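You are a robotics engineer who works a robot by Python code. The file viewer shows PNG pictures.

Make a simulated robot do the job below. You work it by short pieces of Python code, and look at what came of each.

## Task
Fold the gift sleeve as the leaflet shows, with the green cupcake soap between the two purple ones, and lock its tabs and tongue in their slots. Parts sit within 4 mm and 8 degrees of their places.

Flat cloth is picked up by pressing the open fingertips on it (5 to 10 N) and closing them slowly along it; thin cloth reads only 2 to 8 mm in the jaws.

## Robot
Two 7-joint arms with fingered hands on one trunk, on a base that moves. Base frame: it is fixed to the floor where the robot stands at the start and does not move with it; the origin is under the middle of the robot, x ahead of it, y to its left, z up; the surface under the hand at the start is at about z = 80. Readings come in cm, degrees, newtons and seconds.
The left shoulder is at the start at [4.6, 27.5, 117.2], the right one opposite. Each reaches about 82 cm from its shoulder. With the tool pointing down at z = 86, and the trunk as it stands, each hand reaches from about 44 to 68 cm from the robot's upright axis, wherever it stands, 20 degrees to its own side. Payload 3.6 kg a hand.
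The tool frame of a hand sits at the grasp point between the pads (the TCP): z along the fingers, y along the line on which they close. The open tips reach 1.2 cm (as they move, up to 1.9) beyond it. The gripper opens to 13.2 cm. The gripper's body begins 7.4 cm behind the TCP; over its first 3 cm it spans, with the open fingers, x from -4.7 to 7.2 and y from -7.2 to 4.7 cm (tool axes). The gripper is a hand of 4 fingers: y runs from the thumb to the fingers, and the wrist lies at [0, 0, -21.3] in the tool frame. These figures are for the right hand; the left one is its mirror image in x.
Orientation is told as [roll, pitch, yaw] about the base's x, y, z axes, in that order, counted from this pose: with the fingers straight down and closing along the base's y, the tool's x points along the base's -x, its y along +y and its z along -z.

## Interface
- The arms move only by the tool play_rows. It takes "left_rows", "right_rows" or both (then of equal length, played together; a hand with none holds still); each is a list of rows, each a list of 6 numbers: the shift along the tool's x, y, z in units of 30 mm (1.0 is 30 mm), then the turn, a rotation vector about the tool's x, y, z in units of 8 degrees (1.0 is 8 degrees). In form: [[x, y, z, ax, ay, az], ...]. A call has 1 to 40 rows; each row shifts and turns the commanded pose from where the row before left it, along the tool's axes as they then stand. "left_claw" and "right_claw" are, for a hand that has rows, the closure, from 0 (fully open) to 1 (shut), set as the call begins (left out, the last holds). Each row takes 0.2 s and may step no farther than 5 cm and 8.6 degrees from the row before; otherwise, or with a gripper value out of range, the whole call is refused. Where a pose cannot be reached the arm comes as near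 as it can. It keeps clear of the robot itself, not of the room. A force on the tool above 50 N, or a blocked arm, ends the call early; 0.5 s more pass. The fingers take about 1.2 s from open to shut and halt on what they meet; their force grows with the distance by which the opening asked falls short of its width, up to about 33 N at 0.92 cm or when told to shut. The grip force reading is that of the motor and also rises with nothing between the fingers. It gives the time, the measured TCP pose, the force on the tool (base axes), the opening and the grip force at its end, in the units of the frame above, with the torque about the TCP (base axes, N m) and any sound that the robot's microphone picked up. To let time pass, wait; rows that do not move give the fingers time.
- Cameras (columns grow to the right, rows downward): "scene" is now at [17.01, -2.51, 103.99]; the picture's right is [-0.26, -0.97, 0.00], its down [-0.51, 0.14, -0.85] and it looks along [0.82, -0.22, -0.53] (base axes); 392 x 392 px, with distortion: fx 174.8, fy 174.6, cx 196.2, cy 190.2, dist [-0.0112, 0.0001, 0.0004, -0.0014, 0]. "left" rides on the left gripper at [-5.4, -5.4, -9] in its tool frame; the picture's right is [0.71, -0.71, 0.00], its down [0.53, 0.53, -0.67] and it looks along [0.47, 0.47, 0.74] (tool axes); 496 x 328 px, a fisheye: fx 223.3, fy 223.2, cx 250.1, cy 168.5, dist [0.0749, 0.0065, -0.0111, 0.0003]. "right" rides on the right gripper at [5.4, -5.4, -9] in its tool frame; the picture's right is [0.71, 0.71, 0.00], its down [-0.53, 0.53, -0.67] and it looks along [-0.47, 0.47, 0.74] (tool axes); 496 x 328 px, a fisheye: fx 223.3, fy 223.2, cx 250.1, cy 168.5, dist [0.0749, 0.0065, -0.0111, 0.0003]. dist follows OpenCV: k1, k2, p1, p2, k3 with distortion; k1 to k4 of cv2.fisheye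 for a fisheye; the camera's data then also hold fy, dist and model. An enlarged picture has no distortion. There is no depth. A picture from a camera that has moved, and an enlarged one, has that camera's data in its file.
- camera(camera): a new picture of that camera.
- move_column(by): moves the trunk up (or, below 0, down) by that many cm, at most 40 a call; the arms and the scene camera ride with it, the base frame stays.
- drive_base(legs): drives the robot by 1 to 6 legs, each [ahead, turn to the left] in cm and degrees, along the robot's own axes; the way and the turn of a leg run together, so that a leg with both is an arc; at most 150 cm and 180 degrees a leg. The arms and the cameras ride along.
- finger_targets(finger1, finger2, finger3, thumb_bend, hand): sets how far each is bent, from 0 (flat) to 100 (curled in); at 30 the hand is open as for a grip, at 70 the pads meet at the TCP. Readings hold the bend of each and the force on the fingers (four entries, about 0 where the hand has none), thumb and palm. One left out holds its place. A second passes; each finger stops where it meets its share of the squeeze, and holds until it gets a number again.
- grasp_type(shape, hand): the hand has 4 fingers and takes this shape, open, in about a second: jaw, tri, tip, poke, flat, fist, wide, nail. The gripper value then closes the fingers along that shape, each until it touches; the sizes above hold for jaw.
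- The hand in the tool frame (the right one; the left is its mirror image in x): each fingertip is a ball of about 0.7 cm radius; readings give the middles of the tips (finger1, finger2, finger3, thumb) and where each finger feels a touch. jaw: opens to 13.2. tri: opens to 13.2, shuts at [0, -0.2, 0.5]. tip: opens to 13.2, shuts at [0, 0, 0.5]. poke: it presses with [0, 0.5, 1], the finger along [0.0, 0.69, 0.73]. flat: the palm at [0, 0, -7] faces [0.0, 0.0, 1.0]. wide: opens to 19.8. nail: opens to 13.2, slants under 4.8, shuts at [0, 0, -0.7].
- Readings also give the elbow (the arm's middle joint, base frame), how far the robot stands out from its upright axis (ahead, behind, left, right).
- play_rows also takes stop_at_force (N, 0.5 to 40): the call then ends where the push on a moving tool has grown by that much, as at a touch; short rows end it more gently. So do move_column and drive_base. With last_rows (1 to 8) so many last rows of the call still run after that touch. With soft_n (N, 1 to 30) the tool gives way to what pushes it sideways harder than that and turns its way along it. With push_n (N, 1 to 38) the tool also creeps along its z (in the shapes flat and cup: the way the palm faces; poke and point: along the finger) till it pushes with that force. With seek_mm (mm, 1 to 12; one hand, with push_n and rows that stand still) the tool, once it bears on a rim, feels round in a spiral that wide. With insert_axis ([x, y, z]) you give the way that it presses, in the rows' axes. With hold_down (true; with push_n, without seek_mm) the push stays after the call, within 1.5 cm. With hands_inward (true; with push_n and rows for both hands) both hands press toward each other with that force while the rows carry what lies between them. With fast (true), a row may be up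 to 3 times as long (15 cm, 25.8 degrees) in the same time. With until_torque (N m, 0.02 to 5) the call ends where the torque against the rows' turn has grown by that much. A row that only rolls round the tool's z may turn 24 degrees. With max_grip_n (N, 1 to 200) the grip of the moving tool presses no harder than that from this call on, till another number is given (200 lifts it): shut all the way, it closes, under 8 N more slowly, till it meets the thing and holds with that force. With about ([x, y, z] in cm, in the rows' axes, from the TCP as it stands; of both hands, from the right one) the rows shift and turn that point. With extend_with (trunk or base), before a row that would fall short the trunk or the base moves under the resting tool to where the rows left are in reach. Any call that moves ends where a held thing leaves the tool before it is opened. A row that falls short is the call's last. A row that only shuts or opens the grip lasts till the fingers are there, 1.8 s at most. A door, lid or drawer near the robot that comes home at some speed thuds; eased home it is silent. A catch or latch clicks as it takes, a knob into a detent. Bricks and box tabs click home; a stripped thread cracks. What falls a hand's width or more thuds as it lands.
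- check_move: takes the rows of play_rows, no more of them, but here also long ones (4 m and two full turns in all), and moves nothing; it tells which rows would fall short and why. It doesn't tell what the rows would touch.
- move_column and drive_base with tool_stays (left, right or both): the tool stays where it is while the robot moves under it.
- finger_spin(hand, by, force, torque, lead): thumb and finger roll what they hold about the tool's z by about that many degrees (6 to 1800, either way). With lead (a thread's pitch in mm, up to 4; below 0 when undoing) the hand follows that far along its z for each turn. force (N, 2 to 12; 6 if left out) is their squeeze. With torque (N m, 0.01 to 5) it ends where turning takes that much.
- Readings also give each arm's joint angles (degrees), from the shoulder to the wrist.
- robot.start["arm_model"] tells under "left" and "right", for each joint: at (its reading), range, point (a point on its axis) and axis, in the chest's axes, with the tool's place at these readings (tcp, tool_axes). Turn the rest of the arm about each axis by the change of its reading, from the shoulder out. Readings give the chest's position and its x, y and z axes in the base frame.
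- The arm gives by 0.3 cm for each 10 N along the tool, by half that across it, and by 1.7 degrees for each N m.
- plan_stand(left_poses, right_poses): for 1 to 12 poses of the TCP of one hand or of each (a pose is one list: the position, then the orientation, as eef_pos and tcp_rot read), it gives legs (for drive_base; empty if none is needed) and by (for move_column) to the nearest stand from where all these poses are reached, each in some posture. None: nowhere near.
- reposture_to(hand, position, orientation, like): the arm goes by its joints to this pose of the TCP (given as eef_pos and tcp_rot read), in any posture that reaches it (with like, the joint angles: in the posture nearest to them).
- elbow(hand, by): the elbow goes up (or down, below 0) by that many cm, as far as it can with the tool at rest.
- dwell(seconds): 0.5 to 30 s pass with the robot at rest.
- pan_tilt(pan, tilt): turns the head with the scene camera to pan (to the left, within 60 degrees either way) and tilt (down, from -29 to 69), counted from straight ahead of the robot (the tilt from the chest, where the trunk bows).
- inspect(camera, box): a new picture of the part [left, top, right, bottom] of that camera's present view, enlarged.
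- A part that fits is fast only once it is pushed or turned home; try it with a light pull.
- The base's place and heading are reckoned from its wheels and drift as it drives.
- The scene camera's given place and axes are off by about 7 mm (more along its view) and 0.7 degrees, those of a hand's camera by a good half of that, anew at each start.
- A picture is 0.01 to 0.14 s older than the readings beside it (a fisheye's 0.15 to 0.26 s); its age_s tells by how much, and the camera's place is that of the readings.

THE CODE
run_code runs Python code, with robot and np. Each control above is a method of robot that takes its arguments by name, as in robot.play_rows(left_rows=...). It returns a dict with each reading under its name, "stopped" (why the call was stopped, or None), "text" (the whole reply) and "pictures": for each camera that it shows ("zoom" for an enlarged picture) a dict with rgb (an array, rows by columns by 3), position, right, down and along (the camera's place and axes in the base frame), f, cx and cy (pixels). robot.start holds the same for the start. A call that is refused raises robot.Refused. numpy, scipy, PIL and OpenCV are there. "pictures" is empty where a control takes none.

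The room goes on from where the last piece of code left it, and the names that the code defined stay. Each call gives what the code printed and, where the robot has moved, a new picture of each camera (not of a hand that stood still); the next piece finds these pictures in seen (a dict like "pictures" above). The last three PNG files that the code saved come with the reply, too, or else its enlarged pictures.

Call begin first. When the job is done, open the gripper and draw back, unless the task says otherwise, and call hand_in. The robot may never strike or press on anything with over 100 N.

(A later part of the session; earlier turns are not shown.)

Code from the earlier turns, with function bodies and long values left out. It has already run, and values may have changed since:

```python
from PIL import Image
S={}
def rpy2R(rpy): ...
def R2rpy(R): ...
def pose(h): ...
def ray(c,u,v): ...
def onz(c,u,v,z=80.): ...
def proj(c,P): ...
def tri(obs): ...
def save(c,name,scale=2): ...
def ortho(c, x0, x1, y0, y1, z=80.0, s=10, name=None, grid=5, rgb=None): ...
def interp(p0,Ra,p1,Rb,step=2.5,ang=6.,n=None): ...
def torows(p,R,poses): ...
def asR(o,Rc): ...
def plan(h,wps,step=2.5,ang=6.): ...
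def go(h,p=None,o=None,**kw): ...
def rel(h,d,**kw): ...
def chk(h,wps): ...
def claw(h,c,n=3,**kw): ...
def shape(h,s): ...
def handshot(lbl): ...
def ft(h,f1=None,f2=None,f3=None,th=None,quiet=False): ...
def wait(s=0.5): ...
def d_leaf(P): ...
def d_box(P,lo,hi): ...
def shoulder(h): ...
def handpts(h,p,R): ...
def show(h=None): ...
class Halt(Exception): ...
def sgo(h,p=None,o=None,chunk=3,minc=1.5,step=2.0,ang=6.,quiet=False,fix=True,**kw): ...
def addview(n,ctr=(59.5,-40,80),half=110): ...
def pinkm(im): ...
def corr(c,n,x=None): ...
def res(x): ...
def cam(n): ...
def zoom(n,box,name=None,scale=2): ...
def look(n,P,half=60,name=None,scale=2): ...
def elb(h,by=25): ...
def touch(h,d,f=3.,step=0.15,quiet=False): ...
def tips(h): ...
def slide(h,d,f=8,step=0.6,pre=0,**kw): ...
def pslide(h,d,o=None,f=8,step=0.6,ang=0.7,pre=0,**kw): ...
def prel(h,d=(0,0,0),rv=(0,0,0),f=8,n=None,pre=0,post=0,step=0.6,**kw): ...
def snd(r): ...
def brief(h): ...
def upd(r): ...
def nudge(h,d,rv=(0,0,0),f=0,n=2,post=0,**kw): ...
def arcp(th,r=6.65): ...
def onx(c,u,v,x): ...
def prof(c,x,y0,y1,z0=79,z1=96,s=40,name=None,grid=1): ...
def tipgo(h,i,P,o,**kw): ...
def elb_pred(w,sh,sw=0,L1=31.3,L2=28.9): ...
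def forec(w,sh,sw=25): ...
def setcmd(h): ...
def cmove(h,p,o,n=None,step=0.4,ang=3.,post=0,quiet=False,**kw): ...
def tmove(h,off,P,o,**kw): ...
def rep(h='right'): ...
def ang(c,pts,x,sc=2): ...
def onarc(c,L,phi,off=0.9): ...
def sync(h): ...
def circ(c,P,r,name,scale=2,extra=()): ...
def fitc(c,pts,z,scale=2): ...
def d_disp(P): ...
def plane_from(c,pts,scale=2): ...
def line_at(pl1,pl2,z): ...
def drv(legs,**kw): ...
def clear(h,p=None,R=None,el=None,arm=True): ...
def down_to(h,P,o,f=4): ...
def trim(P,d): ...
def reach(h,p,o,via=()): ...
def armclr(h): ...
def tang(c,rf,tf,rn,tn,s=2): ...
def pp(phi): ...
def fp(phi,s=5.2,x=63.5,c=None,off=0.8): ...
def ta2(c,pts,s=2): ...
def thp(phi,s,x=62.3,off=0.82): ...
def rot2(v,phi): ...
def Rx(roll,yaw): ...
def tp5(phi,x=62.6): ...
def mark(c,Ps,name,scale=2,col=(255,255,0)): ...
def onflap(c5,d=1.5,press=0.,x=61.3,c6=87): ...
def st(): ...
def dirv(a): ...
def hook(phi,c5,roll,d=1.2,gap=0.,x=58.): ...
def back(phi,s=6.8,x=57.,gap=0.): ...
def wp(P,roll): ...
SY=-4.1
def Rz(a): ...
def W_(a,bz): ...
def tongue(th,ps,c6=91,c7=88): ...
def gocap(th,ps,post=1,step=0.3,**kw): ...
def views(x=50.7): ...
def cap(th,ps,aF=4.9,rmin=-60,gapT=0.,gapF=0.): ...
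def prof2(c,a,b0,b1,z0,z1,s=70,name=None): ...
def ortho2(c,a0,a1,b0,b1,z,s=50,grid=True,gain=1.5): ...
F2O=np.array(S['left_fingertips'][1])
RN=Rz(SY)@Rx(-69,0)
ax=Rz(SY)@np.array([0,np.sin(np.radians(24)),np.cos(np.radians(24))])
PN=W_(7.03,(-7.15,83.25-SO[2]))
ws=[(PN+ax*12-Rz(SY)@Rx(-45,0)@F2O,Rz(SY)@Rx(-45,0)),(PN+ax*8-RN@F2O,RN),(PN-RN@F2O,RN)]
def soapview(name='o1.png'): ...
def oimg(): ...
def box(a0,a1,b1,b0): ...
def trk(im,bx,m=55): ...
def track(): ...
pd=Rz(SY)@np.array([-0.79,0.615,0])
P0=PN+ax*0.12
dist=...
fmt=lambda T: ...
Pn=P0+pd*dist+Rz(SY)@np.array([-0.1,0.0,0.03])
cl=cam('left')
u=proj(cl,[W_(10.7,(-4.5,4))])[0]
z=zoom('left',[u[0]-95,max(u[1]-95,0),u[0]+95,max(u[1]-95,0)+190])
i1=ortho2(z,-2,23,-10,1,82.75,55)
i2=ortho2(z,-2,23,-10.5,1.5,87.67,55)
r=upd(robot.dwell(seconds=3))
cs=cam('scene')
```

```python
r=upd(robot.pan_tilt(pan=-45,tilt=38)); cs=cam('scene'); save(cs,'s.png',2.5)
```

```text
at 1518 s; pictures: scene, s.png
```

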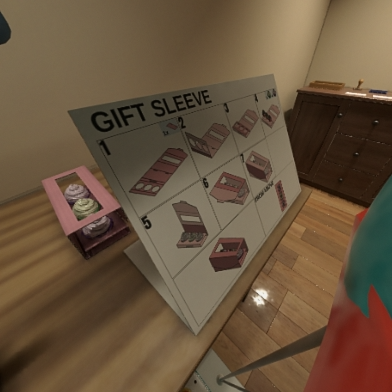

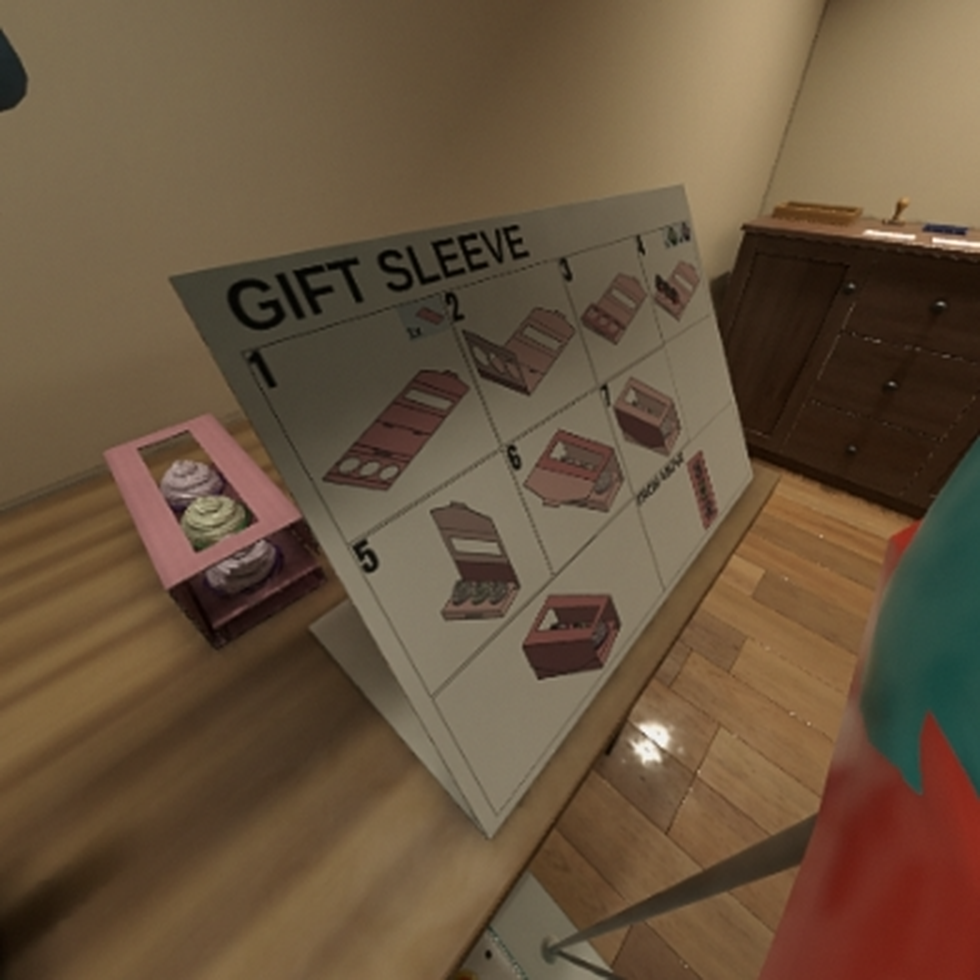

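Request:
hand_in()

```text
Handed in.
```

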